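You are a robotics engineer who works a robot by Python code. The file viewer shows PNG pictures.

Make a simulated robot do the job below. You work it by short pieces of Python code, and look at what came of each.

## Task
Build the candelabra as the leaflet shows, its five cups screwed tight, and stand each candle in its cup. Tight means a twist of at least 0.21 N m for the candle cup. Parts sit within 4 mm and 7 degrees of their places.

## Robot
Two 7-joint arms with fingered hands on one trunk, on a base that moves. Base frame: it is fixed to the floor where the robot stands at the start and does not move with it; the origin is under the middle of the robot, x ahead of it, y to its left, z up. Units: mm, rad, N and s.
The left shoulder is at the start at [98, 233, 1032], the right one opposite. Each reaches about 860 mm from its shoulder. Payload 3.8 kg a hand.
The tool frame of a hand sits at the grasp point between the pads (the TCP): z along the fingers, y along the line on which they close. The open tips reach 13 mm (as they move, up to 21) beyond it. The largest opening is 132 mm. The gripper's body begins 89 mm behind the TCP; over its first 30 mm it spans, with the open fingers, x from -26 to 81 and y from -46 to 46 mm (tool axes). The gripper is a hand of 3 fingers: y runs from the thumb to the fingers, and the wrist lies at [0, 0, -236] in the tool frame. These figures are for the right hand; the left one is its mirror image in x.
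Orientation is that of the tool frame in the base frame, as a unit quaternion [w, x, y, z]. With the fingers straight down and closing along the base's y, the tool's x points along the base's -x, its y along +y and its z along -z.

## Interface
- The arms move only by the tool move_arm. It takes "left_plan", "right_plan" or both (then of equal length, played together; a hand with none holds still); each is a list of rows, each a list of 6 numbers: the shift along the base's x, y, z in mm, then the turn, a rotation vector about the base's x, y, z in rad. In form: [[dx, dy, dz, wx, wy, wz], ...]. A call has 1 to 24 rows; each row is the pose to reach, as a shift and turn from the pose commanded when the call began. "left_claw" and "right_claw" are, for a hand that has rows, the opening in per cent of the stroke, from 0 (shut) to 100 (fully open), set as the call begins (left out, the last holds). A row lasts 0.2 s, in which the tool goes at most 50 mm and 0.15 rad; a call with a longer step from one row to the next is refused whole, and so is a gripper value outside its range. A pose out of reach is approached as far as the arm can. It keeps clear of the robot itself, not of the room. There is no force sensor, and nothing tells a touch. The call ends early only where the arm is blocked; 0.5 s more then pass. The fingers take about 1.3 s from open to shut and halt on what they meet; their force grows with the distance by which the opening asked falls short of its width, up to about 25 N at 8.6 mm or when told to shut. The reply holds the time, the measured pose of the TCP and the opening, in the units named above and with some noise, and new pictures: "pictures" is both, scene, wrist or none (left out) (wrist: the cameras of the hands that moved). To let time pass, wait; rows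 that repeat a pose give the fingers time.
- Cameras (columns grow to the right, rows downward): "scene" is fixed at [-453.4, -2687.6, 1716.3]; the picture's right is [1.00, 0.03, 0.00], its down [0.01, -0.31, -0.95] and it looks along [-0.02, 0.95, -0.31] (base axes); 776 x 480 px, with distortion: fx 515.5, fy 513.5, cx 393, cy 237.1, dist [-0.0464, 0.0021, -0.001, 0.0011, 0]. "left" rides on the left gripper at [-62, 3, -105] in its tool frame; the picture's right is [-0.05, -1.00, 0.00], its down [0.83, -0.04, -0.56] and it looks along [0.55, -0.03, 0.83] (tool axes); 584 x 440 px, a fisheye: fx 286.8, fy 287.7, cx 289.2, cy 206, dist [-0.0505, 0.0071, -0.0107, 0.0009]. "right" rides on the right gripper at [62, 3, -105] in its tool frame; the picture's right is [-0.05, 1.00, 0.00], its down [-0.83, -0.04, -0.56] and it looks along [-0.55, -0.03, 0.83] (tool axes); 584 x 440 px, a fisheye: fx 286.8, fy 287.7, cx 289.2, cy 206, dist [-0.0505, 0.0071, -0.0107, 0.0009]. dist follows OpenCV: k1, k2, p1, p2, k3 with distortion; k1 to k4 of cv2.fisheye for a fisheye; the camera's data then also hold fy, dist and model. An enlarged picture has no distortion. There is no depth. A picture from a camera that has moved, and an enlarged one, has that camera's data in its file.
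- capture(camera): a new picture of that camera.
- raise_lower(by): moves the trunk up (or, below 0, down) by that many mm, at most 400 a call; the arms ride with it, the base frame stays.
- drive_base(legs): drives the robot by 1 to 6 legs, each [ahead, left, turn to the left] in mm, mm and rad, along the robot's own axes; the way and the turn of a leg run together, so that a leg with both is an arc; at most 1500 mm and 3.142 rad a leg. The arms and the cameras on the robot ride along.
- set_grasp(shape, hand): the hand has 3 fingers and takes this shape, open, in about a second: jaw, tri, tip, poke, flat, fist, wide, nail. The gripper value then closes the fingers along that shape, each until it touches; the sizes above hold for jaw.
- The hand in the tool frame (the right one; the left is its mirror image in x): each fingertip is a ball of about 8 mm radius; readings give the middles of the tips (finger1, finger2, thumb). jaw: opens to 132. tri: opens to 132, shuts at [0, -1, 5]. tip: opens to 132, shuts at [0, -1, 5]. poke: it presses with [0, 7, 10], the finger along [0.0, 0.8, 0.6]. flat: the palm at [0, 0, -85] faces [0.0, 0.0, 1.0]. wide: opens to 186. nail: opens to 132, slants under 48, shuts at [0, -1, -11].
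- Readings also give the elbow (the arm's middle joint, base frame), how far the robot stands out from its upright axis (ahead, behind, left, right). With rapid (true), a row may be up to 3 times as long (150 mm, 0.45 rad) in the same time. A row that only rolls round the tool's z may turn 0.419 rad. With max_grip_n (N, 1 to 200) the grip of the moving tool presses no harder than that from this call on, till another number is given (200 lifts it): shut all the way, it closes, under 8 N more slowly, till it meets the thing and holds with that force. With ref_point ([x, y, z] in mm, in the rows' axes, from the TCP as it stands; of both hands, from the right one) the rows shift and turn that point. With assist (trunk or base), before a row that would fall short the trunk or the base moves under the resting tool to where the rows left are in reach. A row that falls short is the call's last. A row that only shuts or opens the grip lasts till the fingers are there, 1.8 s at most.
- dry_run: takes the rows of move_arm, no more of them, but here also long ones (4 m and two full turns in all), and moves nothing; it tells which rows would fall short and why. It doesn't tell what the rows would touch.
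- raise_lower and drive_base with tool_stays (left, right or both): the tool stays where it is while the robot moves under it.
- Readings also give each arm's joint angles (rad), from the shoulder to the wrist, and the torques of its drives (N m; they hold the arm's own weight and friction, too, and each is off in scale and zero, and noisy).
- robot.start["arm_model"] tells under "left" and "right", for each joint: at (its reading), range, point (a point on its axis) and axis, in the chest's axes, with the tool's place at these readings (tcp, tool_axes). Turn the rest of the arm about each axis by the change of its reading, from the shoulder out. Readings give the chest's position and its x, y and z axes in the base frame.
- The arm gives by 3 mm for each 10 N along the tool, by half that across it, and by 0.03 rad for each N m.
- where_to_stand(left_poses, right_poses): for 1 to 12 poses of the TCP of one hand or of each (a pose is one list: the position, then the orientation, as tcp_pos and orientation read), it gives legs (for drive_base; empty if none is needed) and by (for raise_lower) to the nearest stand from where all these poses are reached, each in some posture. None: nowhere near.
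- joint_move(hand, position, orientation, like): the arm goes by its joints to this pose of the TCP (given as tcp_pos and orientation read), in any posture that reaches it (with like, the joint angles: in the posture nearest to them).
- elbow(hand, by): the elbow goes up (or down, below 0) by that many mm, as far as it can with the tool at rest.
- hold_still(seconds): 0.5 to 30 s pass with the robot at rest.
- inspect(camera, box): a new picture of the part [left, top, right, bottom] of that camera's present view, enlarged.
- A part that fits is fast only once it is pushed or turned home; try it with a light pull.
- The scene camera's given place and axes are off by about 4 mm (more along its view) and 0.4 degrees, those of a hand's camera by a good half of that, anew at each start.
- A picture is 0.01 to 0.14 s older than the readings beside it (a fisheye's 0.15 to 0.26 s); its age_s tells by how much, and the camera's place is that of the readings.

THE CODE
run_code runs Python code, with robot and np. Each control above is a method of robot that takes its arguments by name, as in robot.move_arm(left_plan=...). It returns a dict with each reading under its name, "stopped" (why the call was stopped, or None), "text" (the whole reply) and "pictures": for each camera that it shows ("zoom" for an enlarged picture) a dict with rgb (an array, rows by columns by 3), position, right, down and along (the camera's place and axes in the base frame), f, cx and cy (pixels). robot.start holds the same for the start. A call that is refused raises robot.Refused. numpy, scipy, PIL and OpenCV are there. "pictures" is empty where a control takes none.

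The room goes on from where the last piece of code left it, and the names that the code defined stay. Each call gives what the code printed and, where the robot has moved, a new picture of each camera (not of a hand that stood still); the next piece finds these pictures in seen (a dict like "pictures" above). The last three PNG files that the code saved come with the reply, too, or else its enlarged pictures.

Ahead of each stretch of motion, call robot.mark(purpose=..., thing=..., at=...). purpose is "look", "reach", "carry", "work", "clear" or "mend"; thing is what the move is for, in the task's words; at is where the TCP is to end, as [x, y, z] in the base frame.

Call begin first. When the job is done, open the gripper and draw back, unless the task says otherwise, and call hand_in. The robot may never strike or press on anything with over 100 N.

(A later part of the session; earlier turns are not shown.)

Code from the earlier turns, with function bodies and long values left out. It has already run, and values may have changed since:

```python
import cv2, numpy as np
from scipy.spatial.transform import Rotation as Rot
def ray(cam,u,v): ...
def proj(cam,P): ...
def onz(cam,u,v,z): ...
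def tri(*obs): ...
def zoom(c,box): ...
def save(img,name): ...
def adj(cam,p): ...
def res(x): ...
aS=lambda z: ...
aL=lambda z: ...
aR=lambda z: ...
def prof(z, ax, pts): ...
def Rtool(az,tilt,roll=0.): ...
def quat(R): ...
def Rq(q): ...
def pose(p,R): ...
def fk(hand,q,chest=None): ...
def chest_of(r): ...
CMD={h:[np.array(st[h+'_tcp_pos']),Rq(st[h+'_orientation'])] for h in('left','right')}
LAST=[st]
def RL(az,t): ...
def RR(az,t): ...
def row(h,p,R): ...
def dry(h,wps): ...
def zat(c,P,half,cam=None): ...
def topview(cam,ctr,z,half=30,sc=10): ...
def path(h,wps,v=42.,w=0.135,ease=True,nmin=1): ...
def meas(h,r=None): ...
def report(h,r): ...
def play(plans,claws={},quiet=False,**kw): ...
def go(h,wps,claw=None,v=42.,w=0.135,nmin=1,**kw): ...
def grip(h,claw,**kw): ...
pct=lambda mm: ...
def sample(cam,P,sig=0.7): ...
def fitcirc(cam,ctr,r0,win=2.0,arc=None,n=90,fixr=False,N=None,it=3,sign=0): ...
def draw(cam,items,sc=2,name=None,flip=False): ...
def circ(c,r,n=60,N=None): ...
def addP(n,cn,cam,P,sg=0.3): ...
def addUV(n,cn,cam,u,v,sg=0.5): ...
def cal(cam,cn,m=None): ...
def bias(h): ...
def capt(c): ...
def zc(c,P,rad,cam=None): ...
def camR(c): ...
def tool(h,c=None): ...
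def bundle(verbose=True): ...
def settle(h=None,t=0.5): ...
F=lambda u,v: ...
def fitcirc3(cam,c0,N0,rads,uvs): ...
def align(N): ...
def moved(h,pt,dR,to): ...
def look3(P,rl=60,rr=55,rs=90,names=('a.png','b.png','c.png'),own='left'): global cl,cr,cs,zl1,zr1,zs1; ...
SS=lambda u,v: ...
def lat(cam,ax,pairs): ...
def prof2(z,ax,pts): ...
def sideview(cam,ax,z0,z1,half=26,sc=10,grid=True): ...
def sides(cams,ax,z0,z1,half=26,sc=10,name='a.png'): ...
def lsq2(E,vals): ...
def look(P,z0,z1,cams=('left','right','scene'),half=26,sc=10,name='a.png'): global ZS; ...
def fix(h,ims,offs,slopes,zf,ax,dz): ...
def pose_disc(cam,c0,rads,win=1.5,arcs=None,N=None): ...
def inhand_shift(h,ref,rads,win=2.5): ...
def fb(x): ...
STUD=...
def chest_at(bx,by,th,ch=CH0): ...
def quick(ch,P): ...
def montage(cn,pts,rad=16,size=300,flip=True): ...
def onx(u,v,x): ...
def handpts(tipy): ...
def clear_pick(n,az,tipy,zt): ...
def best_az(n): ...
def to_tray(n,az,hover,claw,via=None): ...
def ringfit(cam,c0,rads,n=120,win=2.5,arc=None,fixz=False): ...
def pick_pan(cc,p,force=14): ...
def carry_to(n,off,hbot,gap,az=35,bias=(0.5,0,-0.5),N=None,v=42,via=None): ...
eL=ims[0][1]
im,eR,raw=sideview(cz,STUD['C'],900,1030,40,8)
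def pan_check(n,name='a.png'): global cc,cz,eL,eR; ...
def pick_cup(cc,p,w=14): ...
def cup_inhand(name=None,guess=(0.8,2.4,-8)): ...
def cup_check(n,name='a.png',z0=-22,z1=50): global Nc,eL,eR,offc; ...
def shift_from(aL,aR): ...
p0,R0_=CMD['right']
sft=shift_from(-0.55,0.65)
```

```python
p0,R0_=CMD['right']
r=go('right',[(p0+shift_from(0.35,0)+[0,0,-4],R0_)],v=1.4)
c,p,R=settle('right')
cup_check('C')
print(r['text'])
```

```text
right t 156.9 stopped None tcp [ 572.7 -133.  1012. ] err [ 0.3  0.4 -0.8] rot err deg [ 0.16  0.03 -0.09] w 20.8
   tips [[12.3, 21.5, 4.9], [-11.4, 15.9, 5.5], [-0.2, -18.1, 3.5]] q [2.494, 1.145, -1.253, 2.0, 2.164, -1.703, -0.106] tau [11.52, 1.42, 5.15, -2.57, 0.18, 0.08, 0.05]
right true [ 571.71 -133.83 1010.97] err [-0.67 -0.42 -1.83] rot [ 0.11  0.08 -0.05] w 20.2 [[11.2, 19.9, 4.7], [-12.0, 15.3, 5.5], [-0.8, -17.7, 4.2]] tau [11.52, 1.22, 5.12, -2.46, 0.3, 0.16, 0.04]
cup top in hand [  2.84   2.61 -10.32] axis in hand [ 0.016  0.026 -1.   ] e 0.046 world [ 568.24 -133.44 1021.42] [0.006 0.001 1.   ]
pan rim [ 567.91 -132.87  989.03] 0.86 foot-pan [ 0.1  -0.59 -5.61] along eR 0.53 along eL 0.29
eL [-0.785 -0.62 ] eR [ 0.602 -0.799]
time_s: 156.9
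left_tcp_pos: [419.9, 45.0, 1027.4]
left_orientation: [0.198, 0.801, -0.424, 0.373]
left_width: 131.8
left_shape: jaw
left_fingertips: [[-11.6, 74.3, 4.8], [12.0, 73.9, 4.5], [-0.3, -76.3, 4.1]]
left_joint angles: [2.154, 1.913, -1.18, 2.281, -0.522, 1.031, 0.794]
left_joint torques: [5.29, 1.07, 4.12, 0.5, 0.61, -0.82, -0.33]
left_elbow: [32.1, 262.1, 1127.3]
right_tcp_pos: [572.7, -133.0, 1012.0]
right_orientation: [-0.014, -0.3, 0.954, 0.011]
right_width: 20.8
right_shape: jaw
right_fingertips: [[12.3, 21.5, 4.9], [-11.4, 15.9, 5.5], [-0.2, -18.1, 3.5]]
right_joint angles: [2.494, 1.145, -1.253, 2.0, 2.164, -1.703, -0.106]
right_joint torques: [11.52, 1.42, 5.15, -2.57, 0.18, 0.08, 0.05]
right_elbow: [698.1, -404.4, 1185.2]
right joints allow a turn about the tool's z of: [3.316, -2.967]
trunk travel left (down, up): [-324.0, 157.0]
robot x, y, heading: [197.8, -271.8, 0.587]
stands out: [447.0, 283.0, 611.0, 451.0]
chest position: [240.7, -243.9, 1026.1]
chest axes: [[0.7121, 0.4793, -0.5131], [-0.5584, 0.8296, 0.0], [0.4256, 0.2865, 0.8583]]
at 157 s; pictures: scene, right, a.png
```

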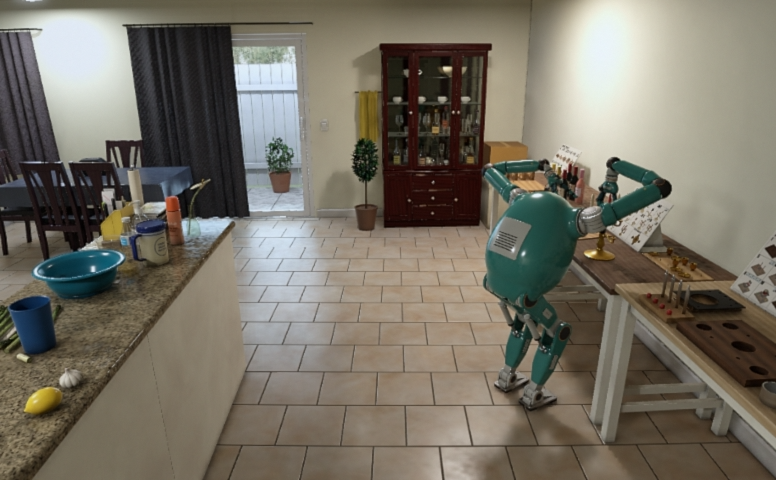

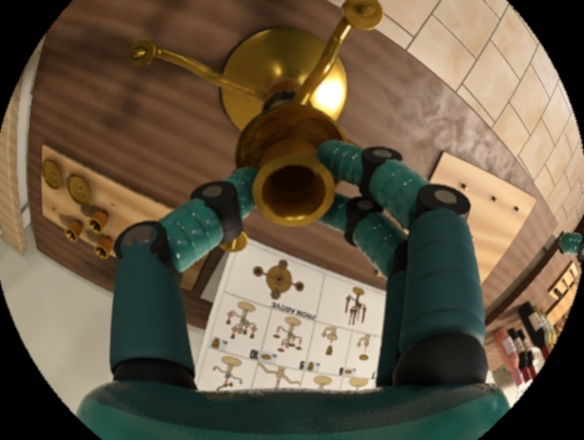

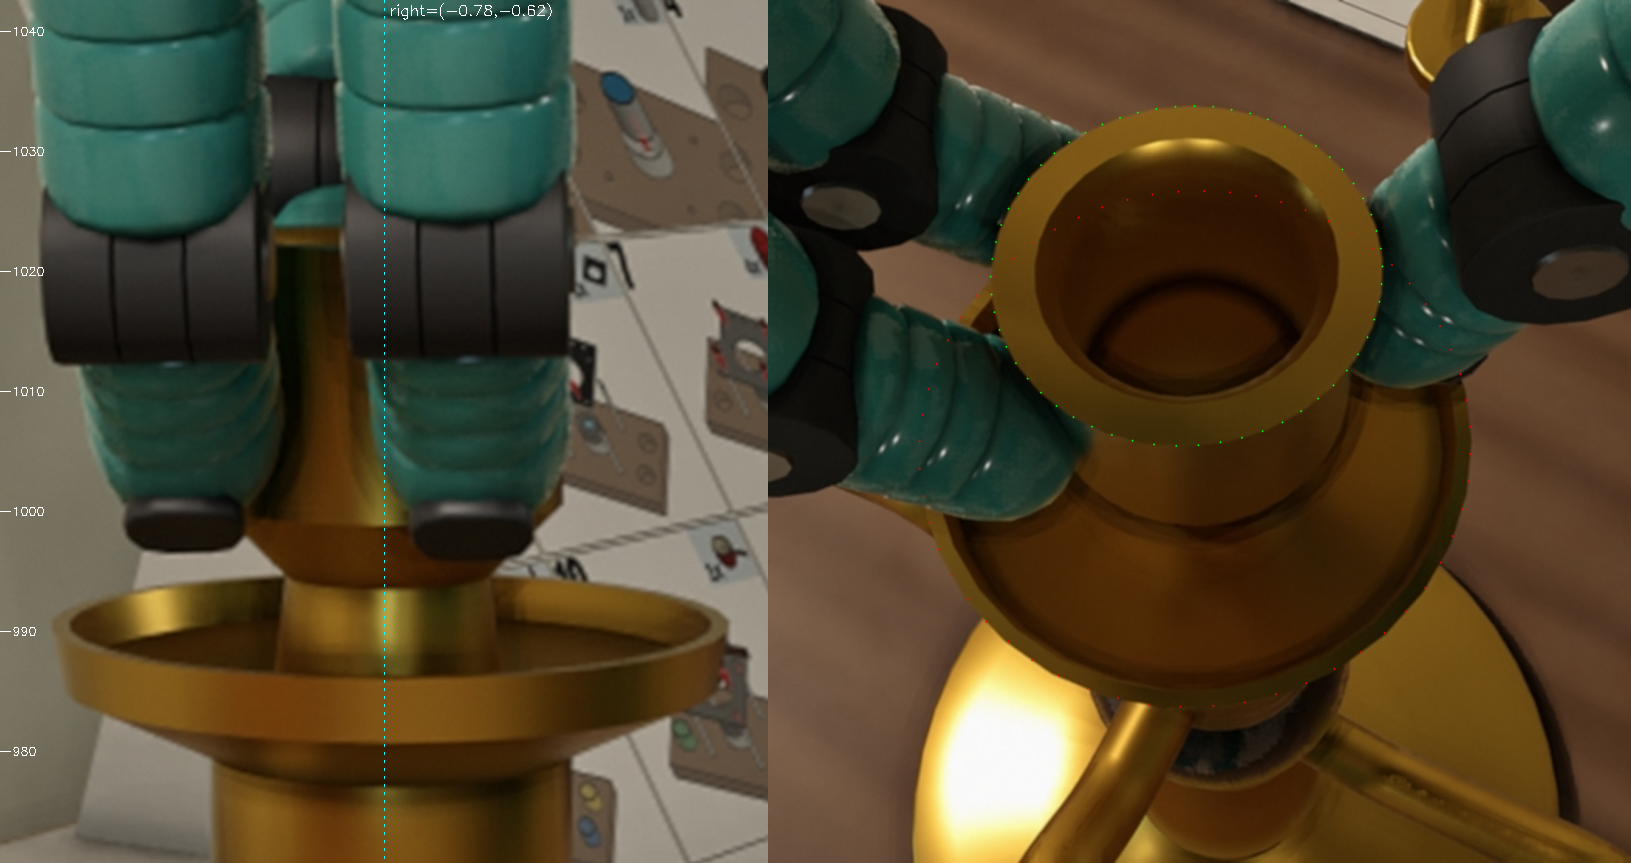

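```python
def turn(deg,axis_tool,dz=0.,step=0.147,claw=None,quiet=False,**kw):
    """turn the right hand clockwise (seen from above) about the vertical through a tool-frame point"""
    p0,R0_=CMD['right']; ctr=p0+R0_@np.array(axis_tool,float); n=int(np.ceil(abs(np.radians(deg))/step)); pl=[]
    for i in range(1,n+1):
        dR=Rot.from_euler('z',-deg*i/n,degrees=True).as_matrix(); pl.append((ctr+dR@(p0-ctr)+[0,0,dz*i/n],dR@R0_))
    return play({'right':pl},{'right':claw},quiet=quiet,**kw)
def cupz(n,name=None):
    S=STUD[n]; zl=cal(zc('left',S+[0,0,10],42),'L'); a,e,raw=sideview(zl,S,S[2]-22,S[2]+42,34,12)
    if name: save(a,name)
    return a
robot.mark(purpose='work',thing='candle cup',at=CMD['right'][0].tolist())
r=turn(90,[3.1,1.9,5],dz=-0.3)
c,p,R=settle('right')
cup_check('C')
```

```text
right t 159.9 stopped None tcp [ 567.9 -136.9 1012. ] err [-0.9  0.5 -0.5] rot err deg [-0.25 -0.03  0.07] w 20.4
   tips [[11.2, 19.9, 4.7], [-11.9, 14.3, 4.4], [0.4, -17.7, 4.0]] q [2.677, 1.18, -1.456, 2.049, 2.199, -1.593, 1.428] tau [12.15, 0.7, 5.57, -4.19, -0.56, 0.76, 0.16]
right true [ 568.76 -137.93 1012.72] err [-0.   -0.56  0.22] rot [-0.21  0.23 -0.02] w 20.4 [[11.2, 19.9, 4.7], [-11.9, 14.3, 4.4], [0.4, -17.7, 4.0]] tau [11.76, 0.97, 5.77, -4.22, -0.69, 0.9, 0.09]
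cup top in hand [  2.82   2.11 -10.18] axis in hand [ 0.017  0.024 -1.   ] e 0.079 world [ 568.81 -134.71 1023.  ] [ 0.004 -0.001  1.   ]
pan rim [ 568.31 -134.49  991.03] 0.83 foot-pan [ 0.35 -0.18 -6.04] along eR -0.17 along eL -0.16
eL [-0.784 -0.62 ] eR [-0.802 -0.597]
at 160 s; pictures: scene, right, a.png
```

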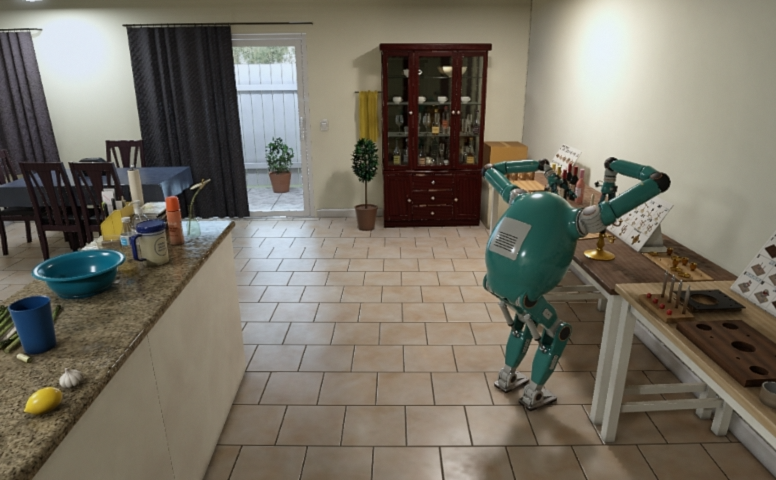

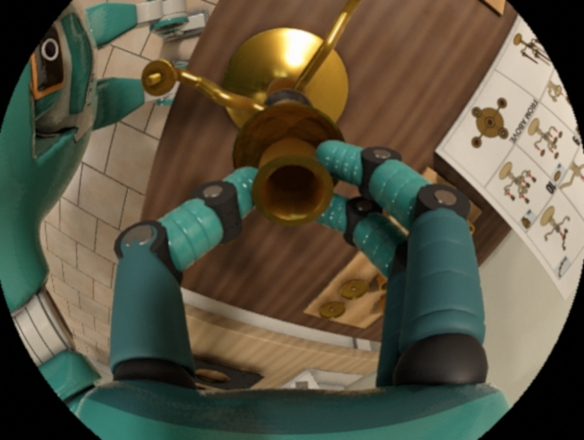

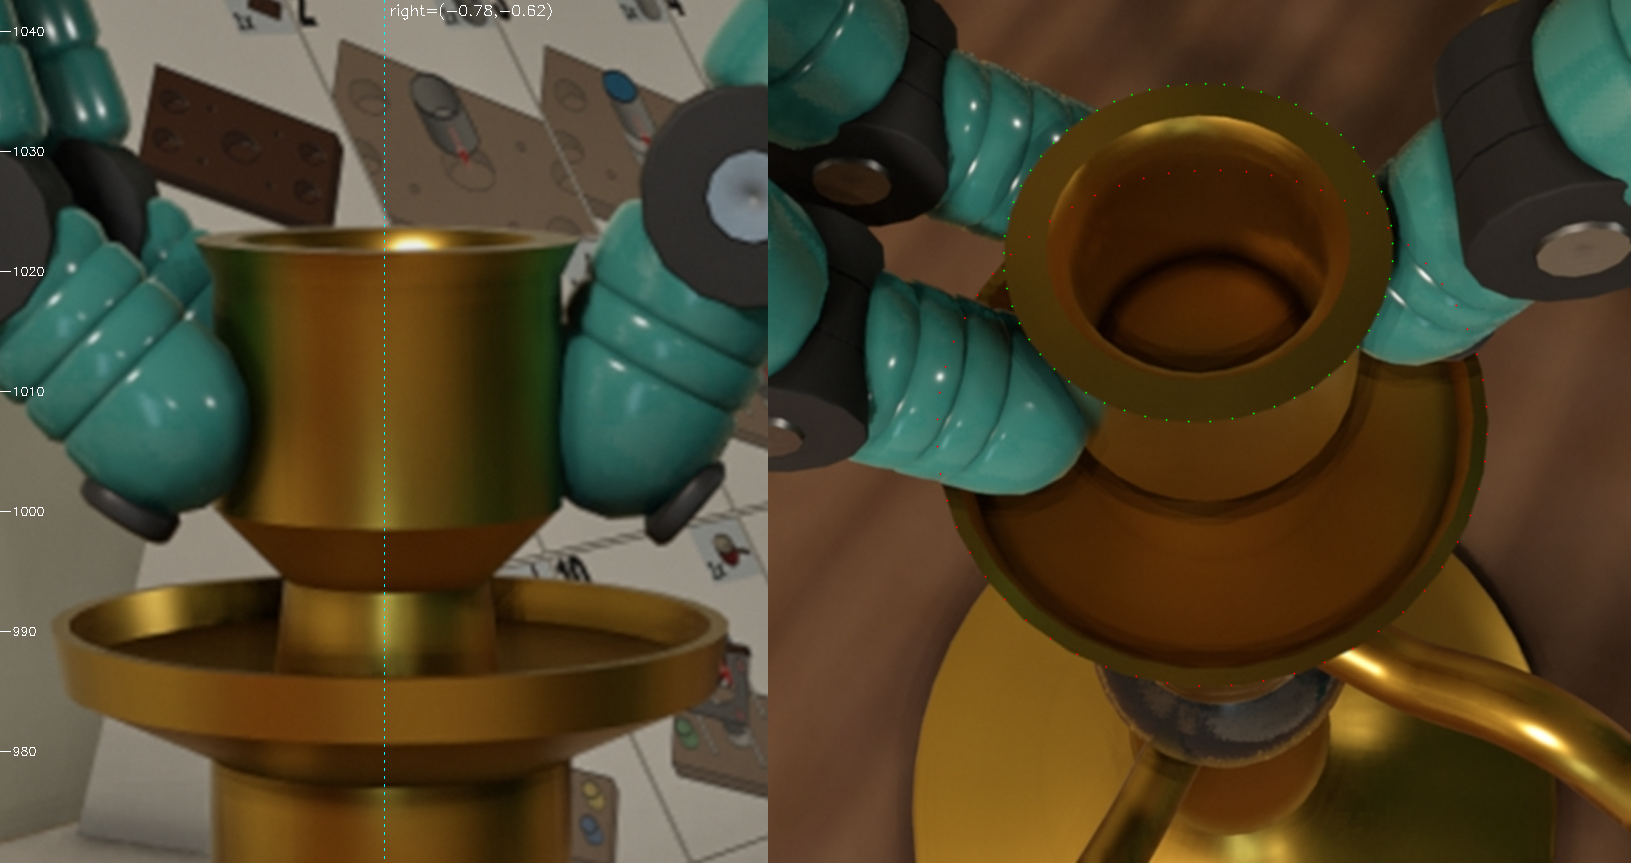

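```python
TAU0=np.array([0.05,0.12,0.07])
def sideforce(r=None):
    r=r or LAST[0]
    T,R_,pts,axs=fk('right',r['right_joint angles'],chest_of(r)); t=np.array(r['right_joint torques'])[4:7]-TAU0
    tip=T+R_[:,2]*10; J=np.array([np.cross(axs[i],tip-pts[i])/1000 for i in(4,5)])
    F=np.linalg.solve(J[:,:2],-t[:2]); return np.r_[F,0],t[2]
F_,tz=sideforce(); print(F_,tz)
def zedge(n):
    """height of the cup's top rim above the pan's rim, from the left camera"""
    S=STUD[n]; zl=cal(zc('left',S+[0,0,10],42),'L'); a,e,raw=sideview(zl,S,S[2]-22,S[2]+42,34,12,grid=False)
    return raw
p0,R0_=CMD['right']; print(p0+R0_@np.array([3.1,1.9,5]), p+R@np.array([3.1,1.9,5]))
```

```text
[-1.255 -4.184  0.   ] 0.01999999999999999
[ 568.591 -133.587 1007.624] [ 568.569 -134.162 1007.826]
at 160 s; pictures: none, as the robot has not moved
```

```python
def turn(deg,axis_tool,dz=0.,step=0.147,claw=None,quiet=False,give=(0,0,0),**kw):
    p0,R0_=CMD['right']; ctr=p0+R0_@np.array(axis_tool,float); n=int(np.ceil(abs(np.radians(deg))/step)); pl=[]
    for i in range(1,n+1):
        dR=Rot.from_euler('z',-deg*i/n,degrees=True).as_matrix(); pl.append((ctr+dR@(p0-ctr)+[0,0,dz*i/n]+np.array(give)*min(1,i/2),dR@R0_))
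    return play({'right':pl},{'right':claw},quiet=quiet,**kw)
im0=zedge('C')
r=turn(88,[3.1,1.9,5],dz=-0.3,give=F_*0.17)
c,p,R=settle('right'); print(sideforce(), [l for l in r['text'].split('\n') if 'allow' in l])
im1=zedge('C')
save(np.hstack([im0,im1]),'a.png')
```

```text
right t 163.1 stopped None tcp [ 562.8 -133.3 1012.6] err [-1.8  1.3  0.4] rot err deg [0.02 0.05 0.09] w 20.6
   tips [[11.2, 19.9, 4.7], [-11.9, 14.3, 4.4], [0.4, -17.7, 4.0]] q [2.782, 1.134, -1.583, 2.03, 2.234, -1.562, 2.943] tau [11.46, 2.16, 4.53, -3.78, -1.02, -0.48, 0.16]
right true [ 564.34 -133.31 1012.3 ] err [-0.25  1.3   0.1 ] rot [0.22 0.2  0.04] w 20.3 [[11.2, 19.9, 4.7], [-12.1, 15.3, 4.9], [0.4, -17.7, 4.0]] tau [11.11, 2.02, 4.54, -4.16, -0.98, -0.52, 0.12]
(array([-4.897,  0.528,  0.   ]), np.float64(0.04999999999999999)) ["right joints allow a turn about the tool's z of: [0.0, -6.109]"]
at 164 s; pictures: scene, right, a.png
```

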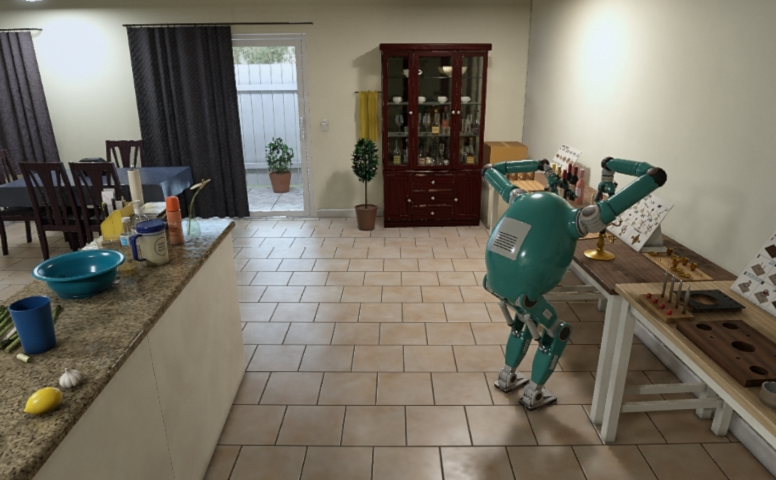

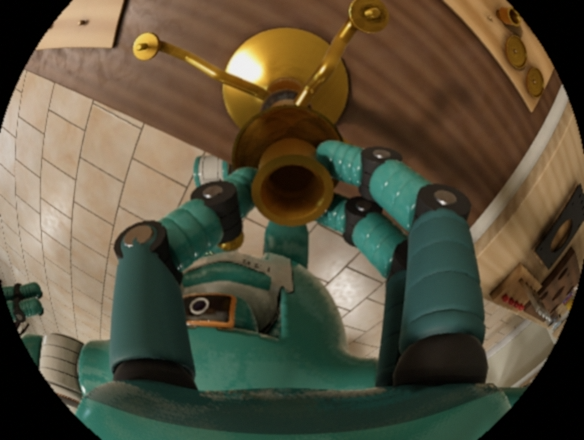

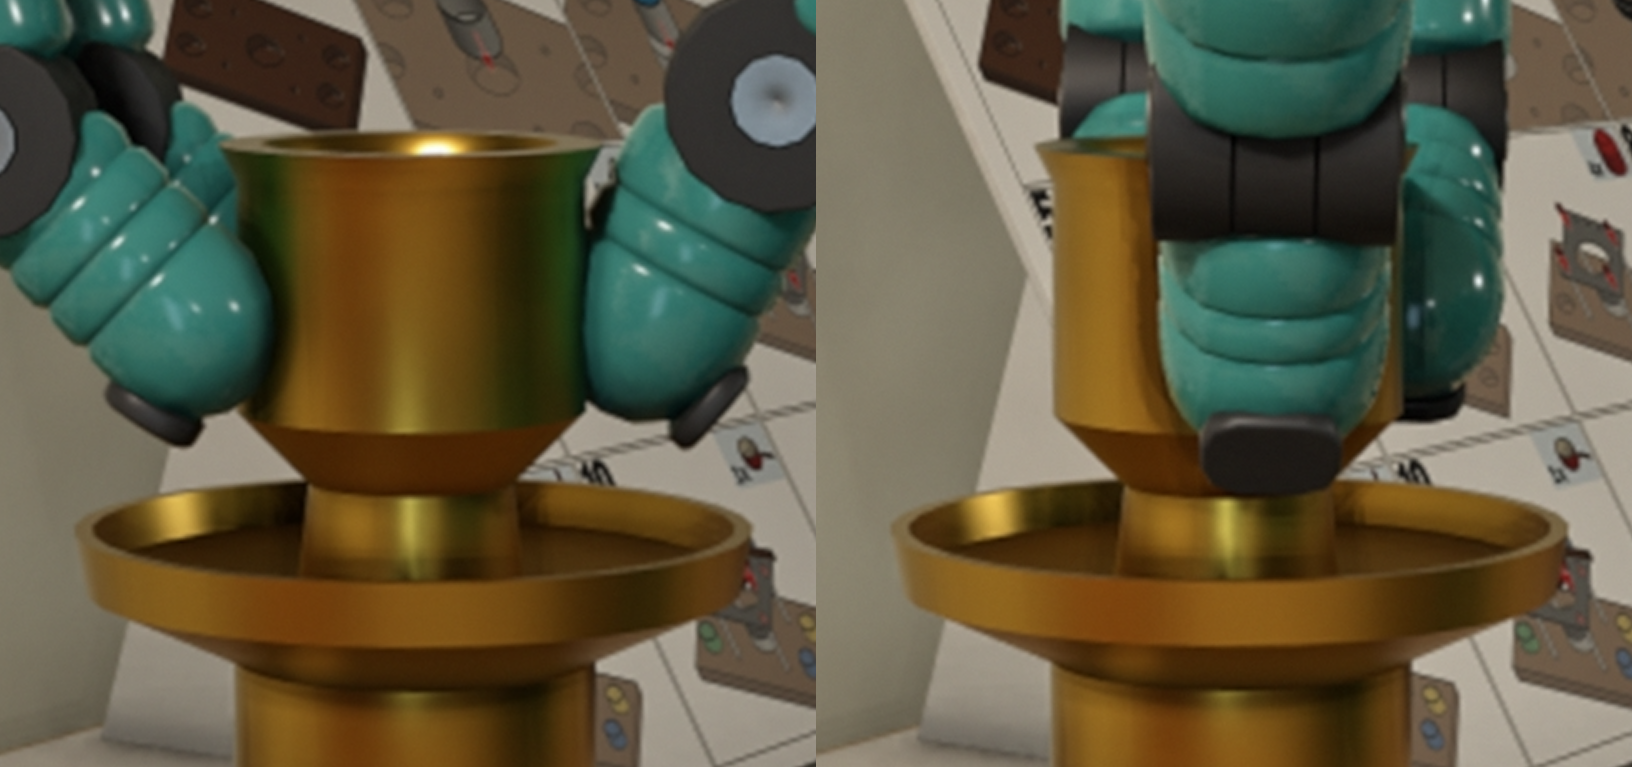

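```python
def az_of(R): return np.degrees(np.arctan2(-R[1,0],-R[0,0]))
AX={'C':np.array([567.95,-133.8,0])}
OFF=np.array([0,1.6,0])
def roll(n,deg,dz=0.,claw=None,step=0.41,quiet=False,give=None,ease=True,**kw):
    """upright hand, clockwise by deg about the stud's axis"""
    if give is not None: AX[n]=AX[n]+give
    p0,R0_=CMD['right']; a0=az_of(R0_); k=int(np.ceil(abs(np.radians(deg))/step+(0.5 if ease and abs(deg)>60 else 0)))
    wg=np.ones(k)
    if ease and abs(deg)>60: wg[-1]=0.5
    pl=[]
    for f in np.cumsum(wg)/wg.sum():
        Rg=RR(a0-deg*f,0); pl.append((np.array([AX[n][0],AX[n][1],p0[2]+dz*f])-Rg@OFF,Rg))
    return play({'right':pl},{'right':claw},quiet=quiet,**kw)
r=grip('right',pct(42),quiet=True)
p0,R0_=CMD['right']; Rg=RR(az_of(R0_)+7,0)
r=play({'right':[(np.array([AX['C'][0],AX['C'][1],p0[2]+1.0])-Rg@OFF,Rg)]},quiet=True)
try:
    r=roll('C',-325)
except robot.Refused as ex:
    print('refused',ex)
print([l for l in LAST[0]['text'].split('\n') if 'allow' in l])
c,p,R=settle('right'); print(sideforce())
offc,Nc=cup_inhand('b.png',guess=(0,1.6,-9))
save(zedge('C'),'a.png')
```

```text
right t 168.8 stopped None tcp [ 568.3 -130.6 1013.1] err [ 0.6  1.6 -0.1] rot err deg [-0.23 -0.02  0.39] w 42.9
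   tips [[11.4, 27.7, 4.9], [-12.2, 28.8, 4.8], [-0.2, -29.9, 3.7]] q [2.316, 1.04, -0.995, 1.995, 2.086, -1.876, -2.676] tau [12.92, 3.7, 5.78, -2.25, -0.03, 0.03, 0.12]
["right joints allow a turn about the tool's z of: [5.934, -0.349]"]
right true [ 569.63 -132.83 1013.22] err [ 1.93 -0.61  0.02] rot [-0.22 -0.01  0.1 ] w 42.9 [[11.4, 27.7, 4.9], [-12.2, 28.8, 4.8], [-0.2, -29.9, 3.7]] tau [13.77, 3.52, 5.26, -2.54, -0.01, 0.08, 0.11]
(array([-0.302, -0.02 ,  0.   ]), np.float64(0.039999999999999994))
cup top in hand [-2.07  1.29 -8.99] axis in hand [ 0.002  0.001 -1.   ] e 0.061 world [ 567.79 -134.4  1022.21] [0.002 0.003 1.   ]
at 169 s; pictures: scene, right, b.png, a.png
```

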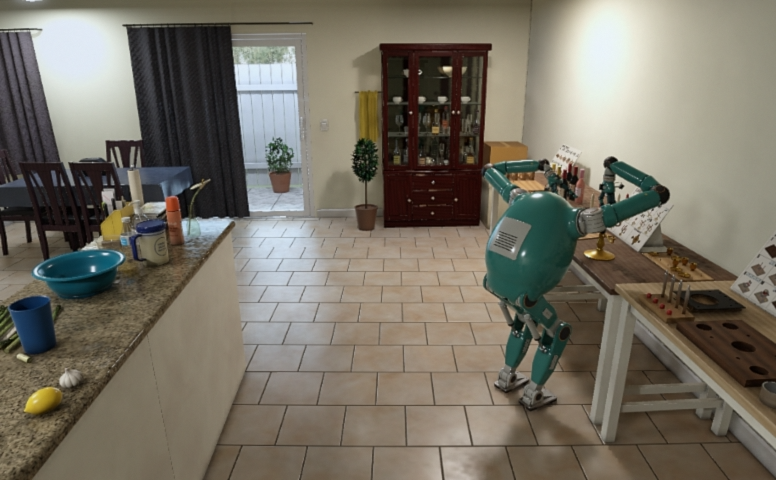

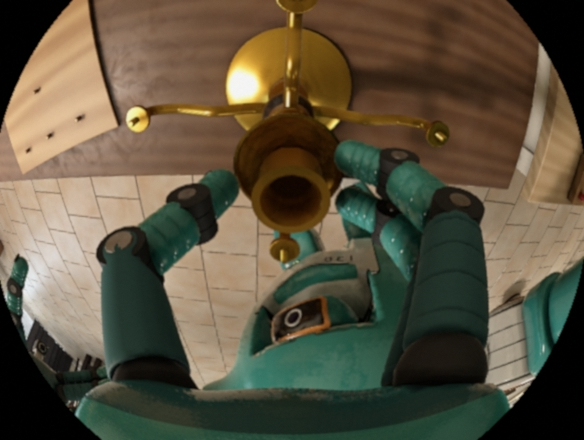

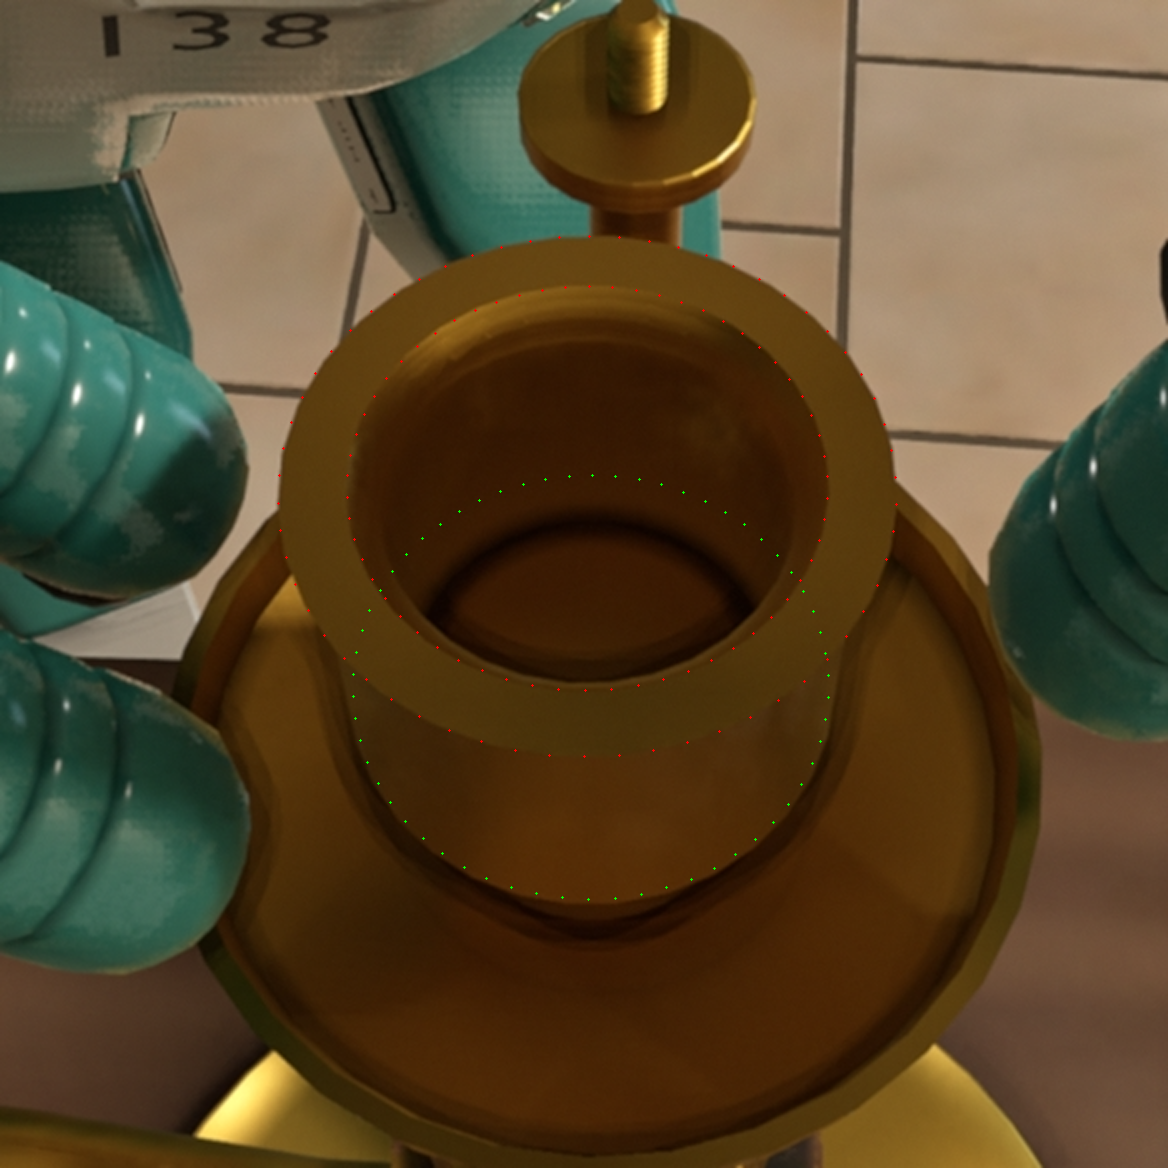

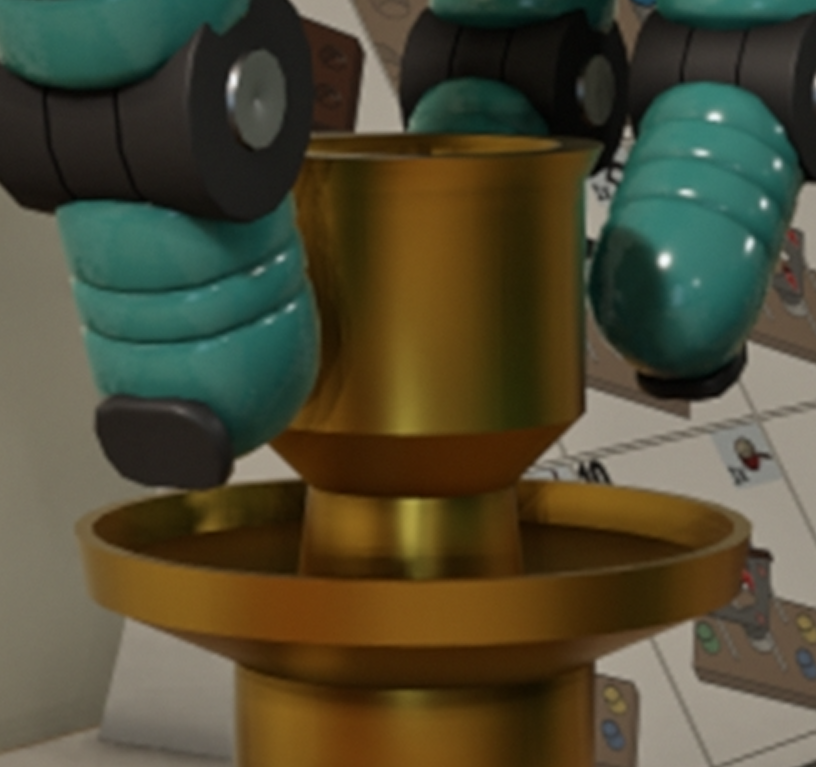

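```python
AX['C']+=np.array([-0.5,0.2,0])
def cupheight(n):
    """cup's neck edge over the pan's near rim, in mm (left camera)"""
    raw=zedge(n); return raw
LOG=[]
def stroke(n,deg=330,force=8,dz=-0.9):
    roll(n,0.01,claw=0,max_grip_n=force,quiet=True); grip('right',0,quiet=True)
    r=roll(n,deg,dz=dz); print('side',sideforce(r))
    return r
im0=zedge('C')
r=stroke('C')
c,p,R=settle('right'); print(sideforce())
im1=zedge('C'); save(np.hstack([im0,im1]),'a.png')
```

```text
right t 174.7 stopped None tcp [ 567.1 -131.7 1013.4] err [0.7 0.7 1.1] rot err deg [0.   0.   0.15] w 21.6
   tips [[11.7, 19.7, 5.3], [-12.1, 18.6, 4.9], [-0.9, -19.4, 3.4]] q [2.756, 1.145, -1.56, 2.009, 2.243, -1.569, 2.887] tau [11.66, 1.78, 4.51, -2.72, 0.27, -0.53, 0.13]
side (array([-0.287,  2.771,  0.   ]), np.float64(0.06))
right true [ 565.87 -131.32 1012.79] err [-0.57  1.04  0.49] rot [0.13 0.09 0.14] w 21.6 [[11.7, 19.7, 5.3], [-12.1, 18.6, 4.9], [-0.9, -19.4, 3.4]] tau [11.4, 1.47, 4.82, -2.77, 0.24, -0.58, 0.09]
(array([-0.477,  2.906,  0.   ]), np.float64(0.01999999999999999))
at 175 s; pictures: scene, right, a.png
```

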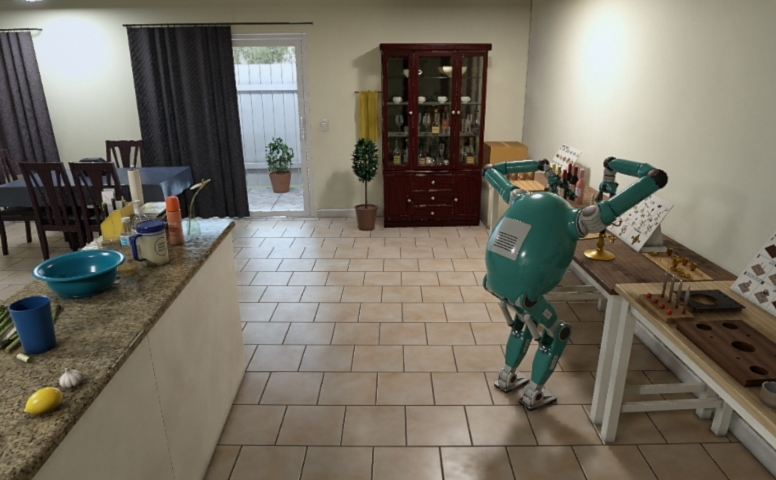

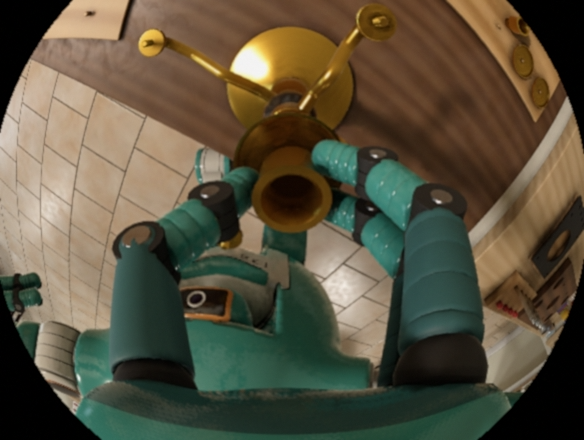

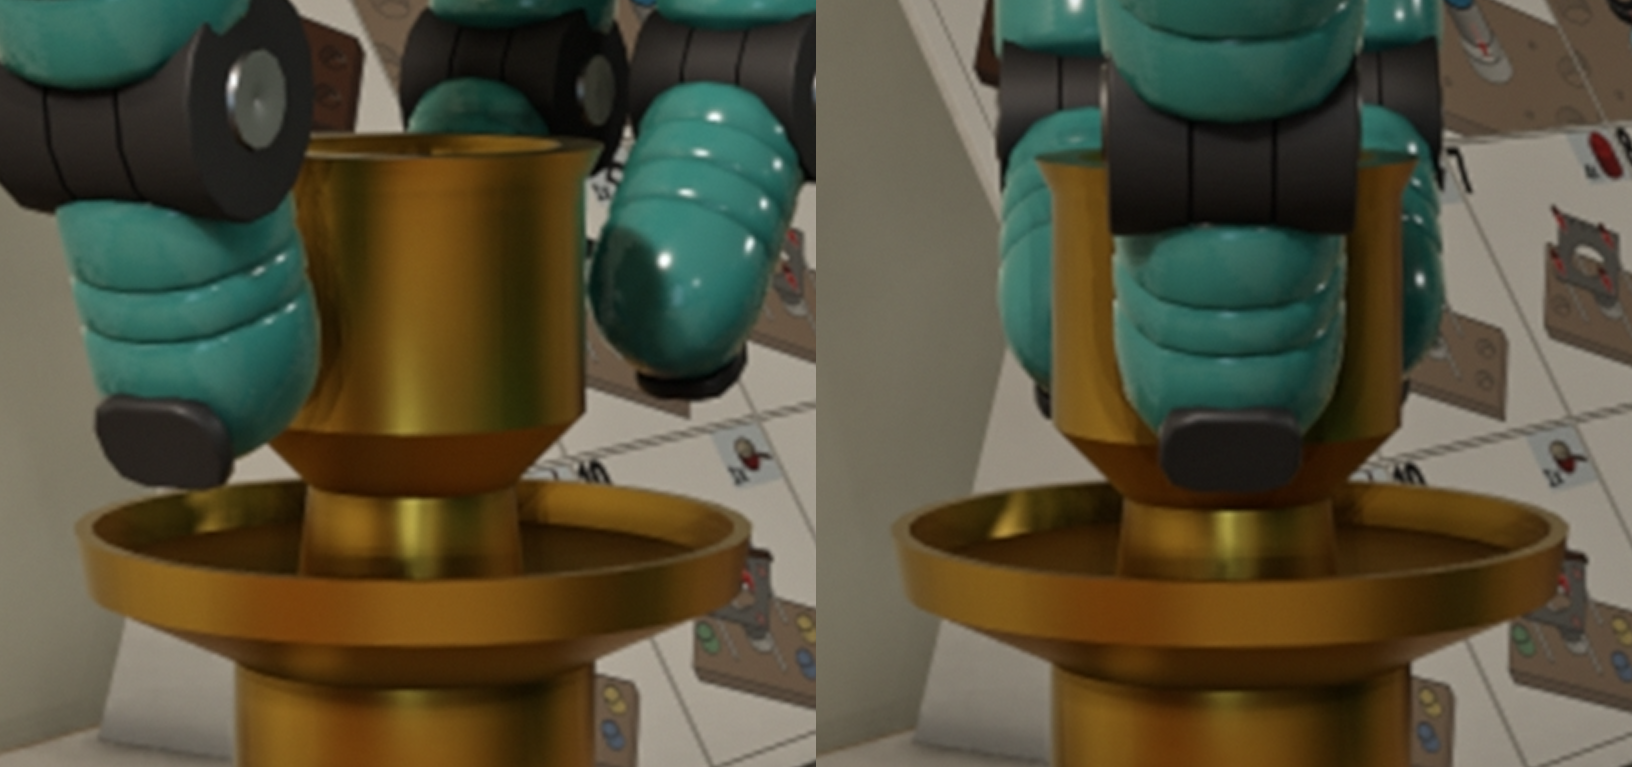

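```python
def back(n,deg=330,dz=0.):
    grip('right',pct(40),quiet=True); return roll(n,-deg,dz=dz,quiet=True)
def stroke(n,deg=330,force=8,dz=-1.1):
    grip('right',0,max_grip_n=force,quiet=True)
    r=roll(n,deg,dz=dz); print('side',sideforce(r))
    return r
AX['C']+=np.array([0,0.3,0])
im0=im1
back('C',dz=-0.3); r=stroke('C')
c,p,R=settle('right'); print(sideforce())
im1=zedge('C'); save(np.hstack([im0,im1]),'a.png')
```

```text
right t 184.7 stopped None tcp [ 567.1 -132.  1010.7] err [ 0.7  0.1 -0.2] rot err deg [-0.29  0.14  0.15] w 21.6
   tips [[12.9, 19.3, 6.2], [-12.3, 19.1, 5.8], [0.0, -19.3, 4.1]] q [2.751, 1.141, -1.567, 2.011, 2.239, -1.562, 2.887] tau [11.83, 1.25, 5.23, -3.29, 0.03, 0.32, 0.12]
side (array([ 0.264, -0.772,  0.   ]), np.float64(0.04999999999999999))
right true [ 566.88 -132.36 1011.49] err [ 0.43 -0.3   0.59] rot [-0.1   0.15  0.16] w 23.0 [[12.2, 19.0, 4.7], [-12.3, 19.1, 5.8], [0.0, -19.3, 4.1]] tau [11.08, 1.18, 5.62, -3.47, 0.04, 0.29, 0.06]
(array([ 0.251, -0.644,  0.   ]), np.float64(-0.010000000000000009))
at 185 s; pictures: scene, a.png
```

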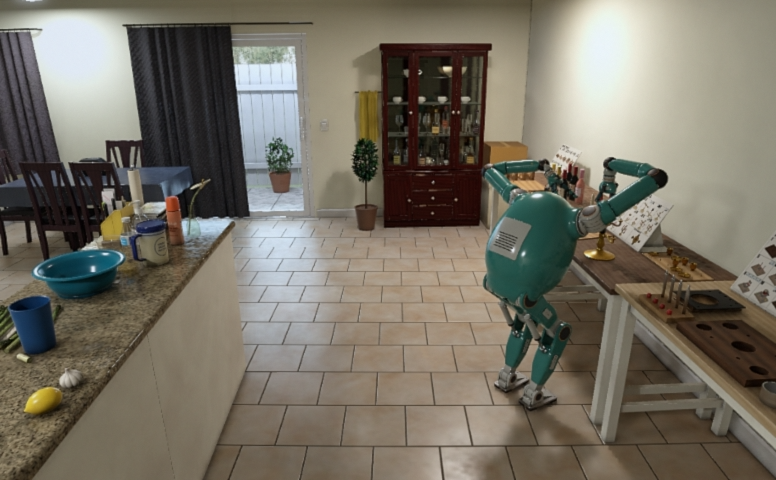

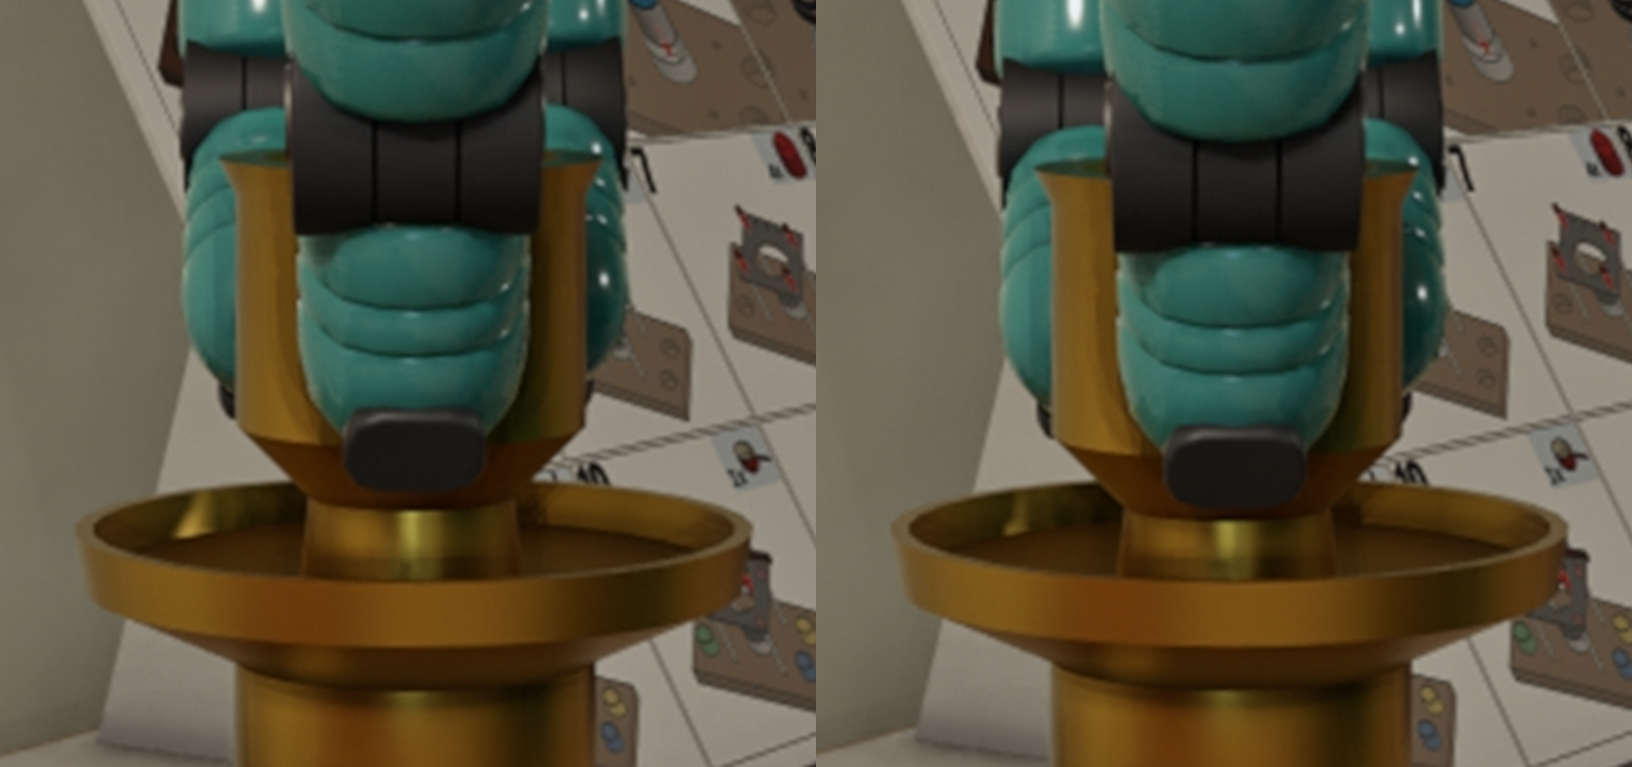

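```python
def tq(r=None,n=1):
    r=r or LAST[0]; return r['right_joint torques'][6]-TAU0[2]
z0=zedge('C'); L0=cal(capt('left'),'L')
robot.mark(purpose='work',thing='centre candle cup',at=[567,-133,1011])
r=back('C',250,dz=0.3); report('right',r)
r=grip('right',0,max_grip_n=12)
for i in range(4):
    r=roll('C',46,dz=-0.12,quiet=True); print(i,'az',round(az_of(CMD['right'][1])),'tq %.2f'%tq(r),'q7',r['right_joint angles'][6],'w',r['right_width'],sideforce(r)[0].round(1))
    if abs(tq(r))>0.13: break
z1=zedge('C'); save(np.hstack([z0,z1]),'a.png')
```

```text
right t 189.1 stopped None tcp [ 569.4 -132.1 1009.5] err [ 0.4  0.7 -1.7] rot err deg [-0.19  0.13  0.46] w 39.3
   tips [[12.0, 28.1, 5.8], [-11.6, 28.0, 4.8], [-0.6, -28.7, 4.0]] q [2.398, 1.089, -1.11, 2.005, 2.117, -1.801, -1.326] tau [12.35, 1.96, 5.77, -2.78, 0.02, 0.01, 0.12]
right t 190.6 stopped None tcp [ 569.2 -131.8 1008.1] err [ 0.2  1.  -3.1] rot err deg [-0.21  0.29  0.12] w 22.9
   tips [[11.7, 17.5, 4.8], [-11.9, 19.0, 5.3], [0.0, -18.8, 4.1]] q [2.396, 1.089, -1.11, 2.007, 2.115, -1.799, -1.323] tau [12.9, 2.91, 6.03, -2.81, 0.19, 0.08, 0.07]
0 az 63 tq -0.02 q7 -0.564 w 22.9 [-0.9  0.4  0. ]
1 az 17 tq 0.06 q7 0.201 w 22.8 [-1.8 -0.3  0. ]
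2 az -29 tq 0.04 q7 0.977 w 22.8 [-2.3  0.7  0. ]
3 az -75 tq 0.07 q7 1.785 w 22.5 [-1.9 -3.   0. ]
at 195 s; pictures: scene, right, a.png
```

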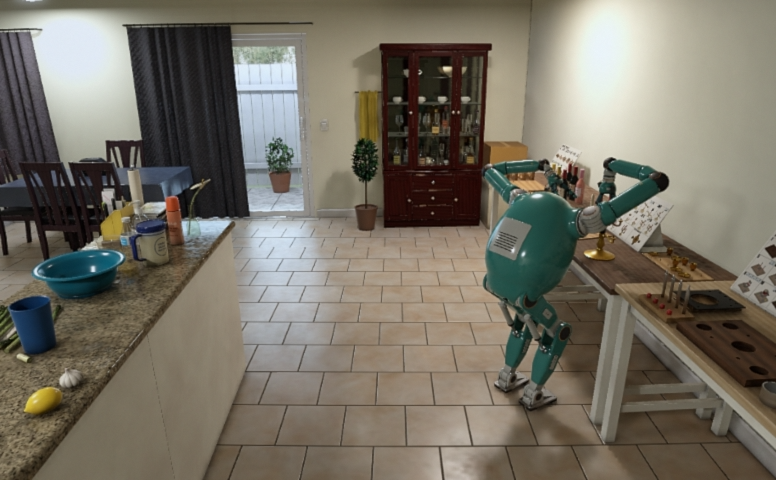

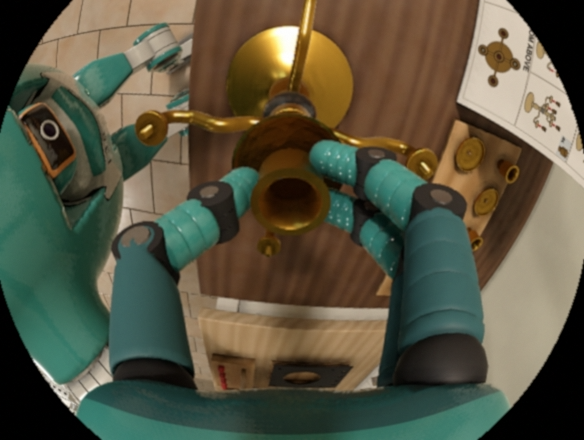

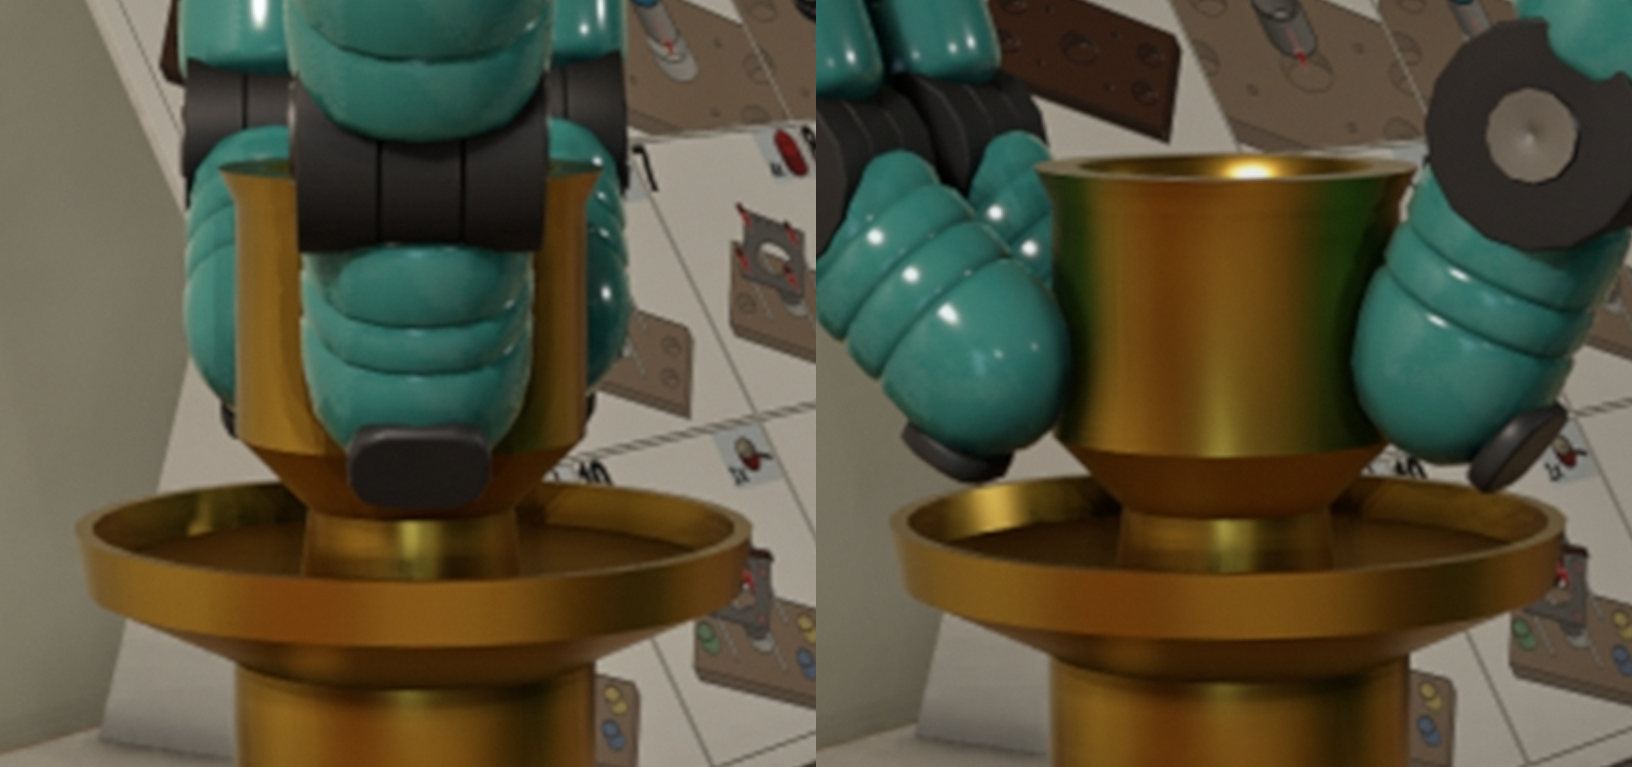

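```python
L1=cal(capt('left'),'L')
a=L0['rgb'].astype(int);b=L1['rgb'].astype(int)
save(np.hstack([cv2.resize(x['rgb'][::-1,::-1],None,fx=1.5,fy=1.5,interpolation=cv2.INTER_CUBIC) for x in (L0,L1)]),'b.png')
def patchshift(A,B,box,m=14):
    x0,y0,x1,y1=box; t=A[y0:y1,x0:x1].astype(np.float32); s=B[y0-m:y1+m,x0-m:x1+m].astype(np.float32)
    res=cv2.matchTemplate(s,t,cv2.TM_CCOEFF_NORMED); _,mx,_,(u,v)=cv2.minMaxLoc(res)
    def sub(a,b,c): return 0.5*(a-c)/(a-2*b+c)
    du=sub(*res[v,u-1:u+2]) if 0<u<2*m else 0; dv=sub(*res[v-1:v+2,u]) if 0<v<2*m else 0
    return round(u+du-m,1),round(v+dv-m,1),round(mx,2)
print('cup foot step',patchshift(z0,z1,(290,505,540,545)),'pan front',patchshift(z0,z1,(200,570,620,660)),'pan L',patchshift(z0,z1,(60,500,130,620)),'spool',patchshift(z0,z1,(220,660,620,740)),'rim L',patchshift(z0,z1,(205,160,240,200)))
```

```text
cup foot step (np.float32(-0.6), np.float32(-1.4), 0.94) pan front (np.float32(-1.8), np.float32(-7.4), 0.99) pan L (np.float32(-1.4), np.float32(-7.0), 1.0) spool (np.float32(-1.8), np.float32(-6.1), 0.99) rim L (np.float32(4.9), 14, 0.72)
at 195 s; pictures: b.png
```

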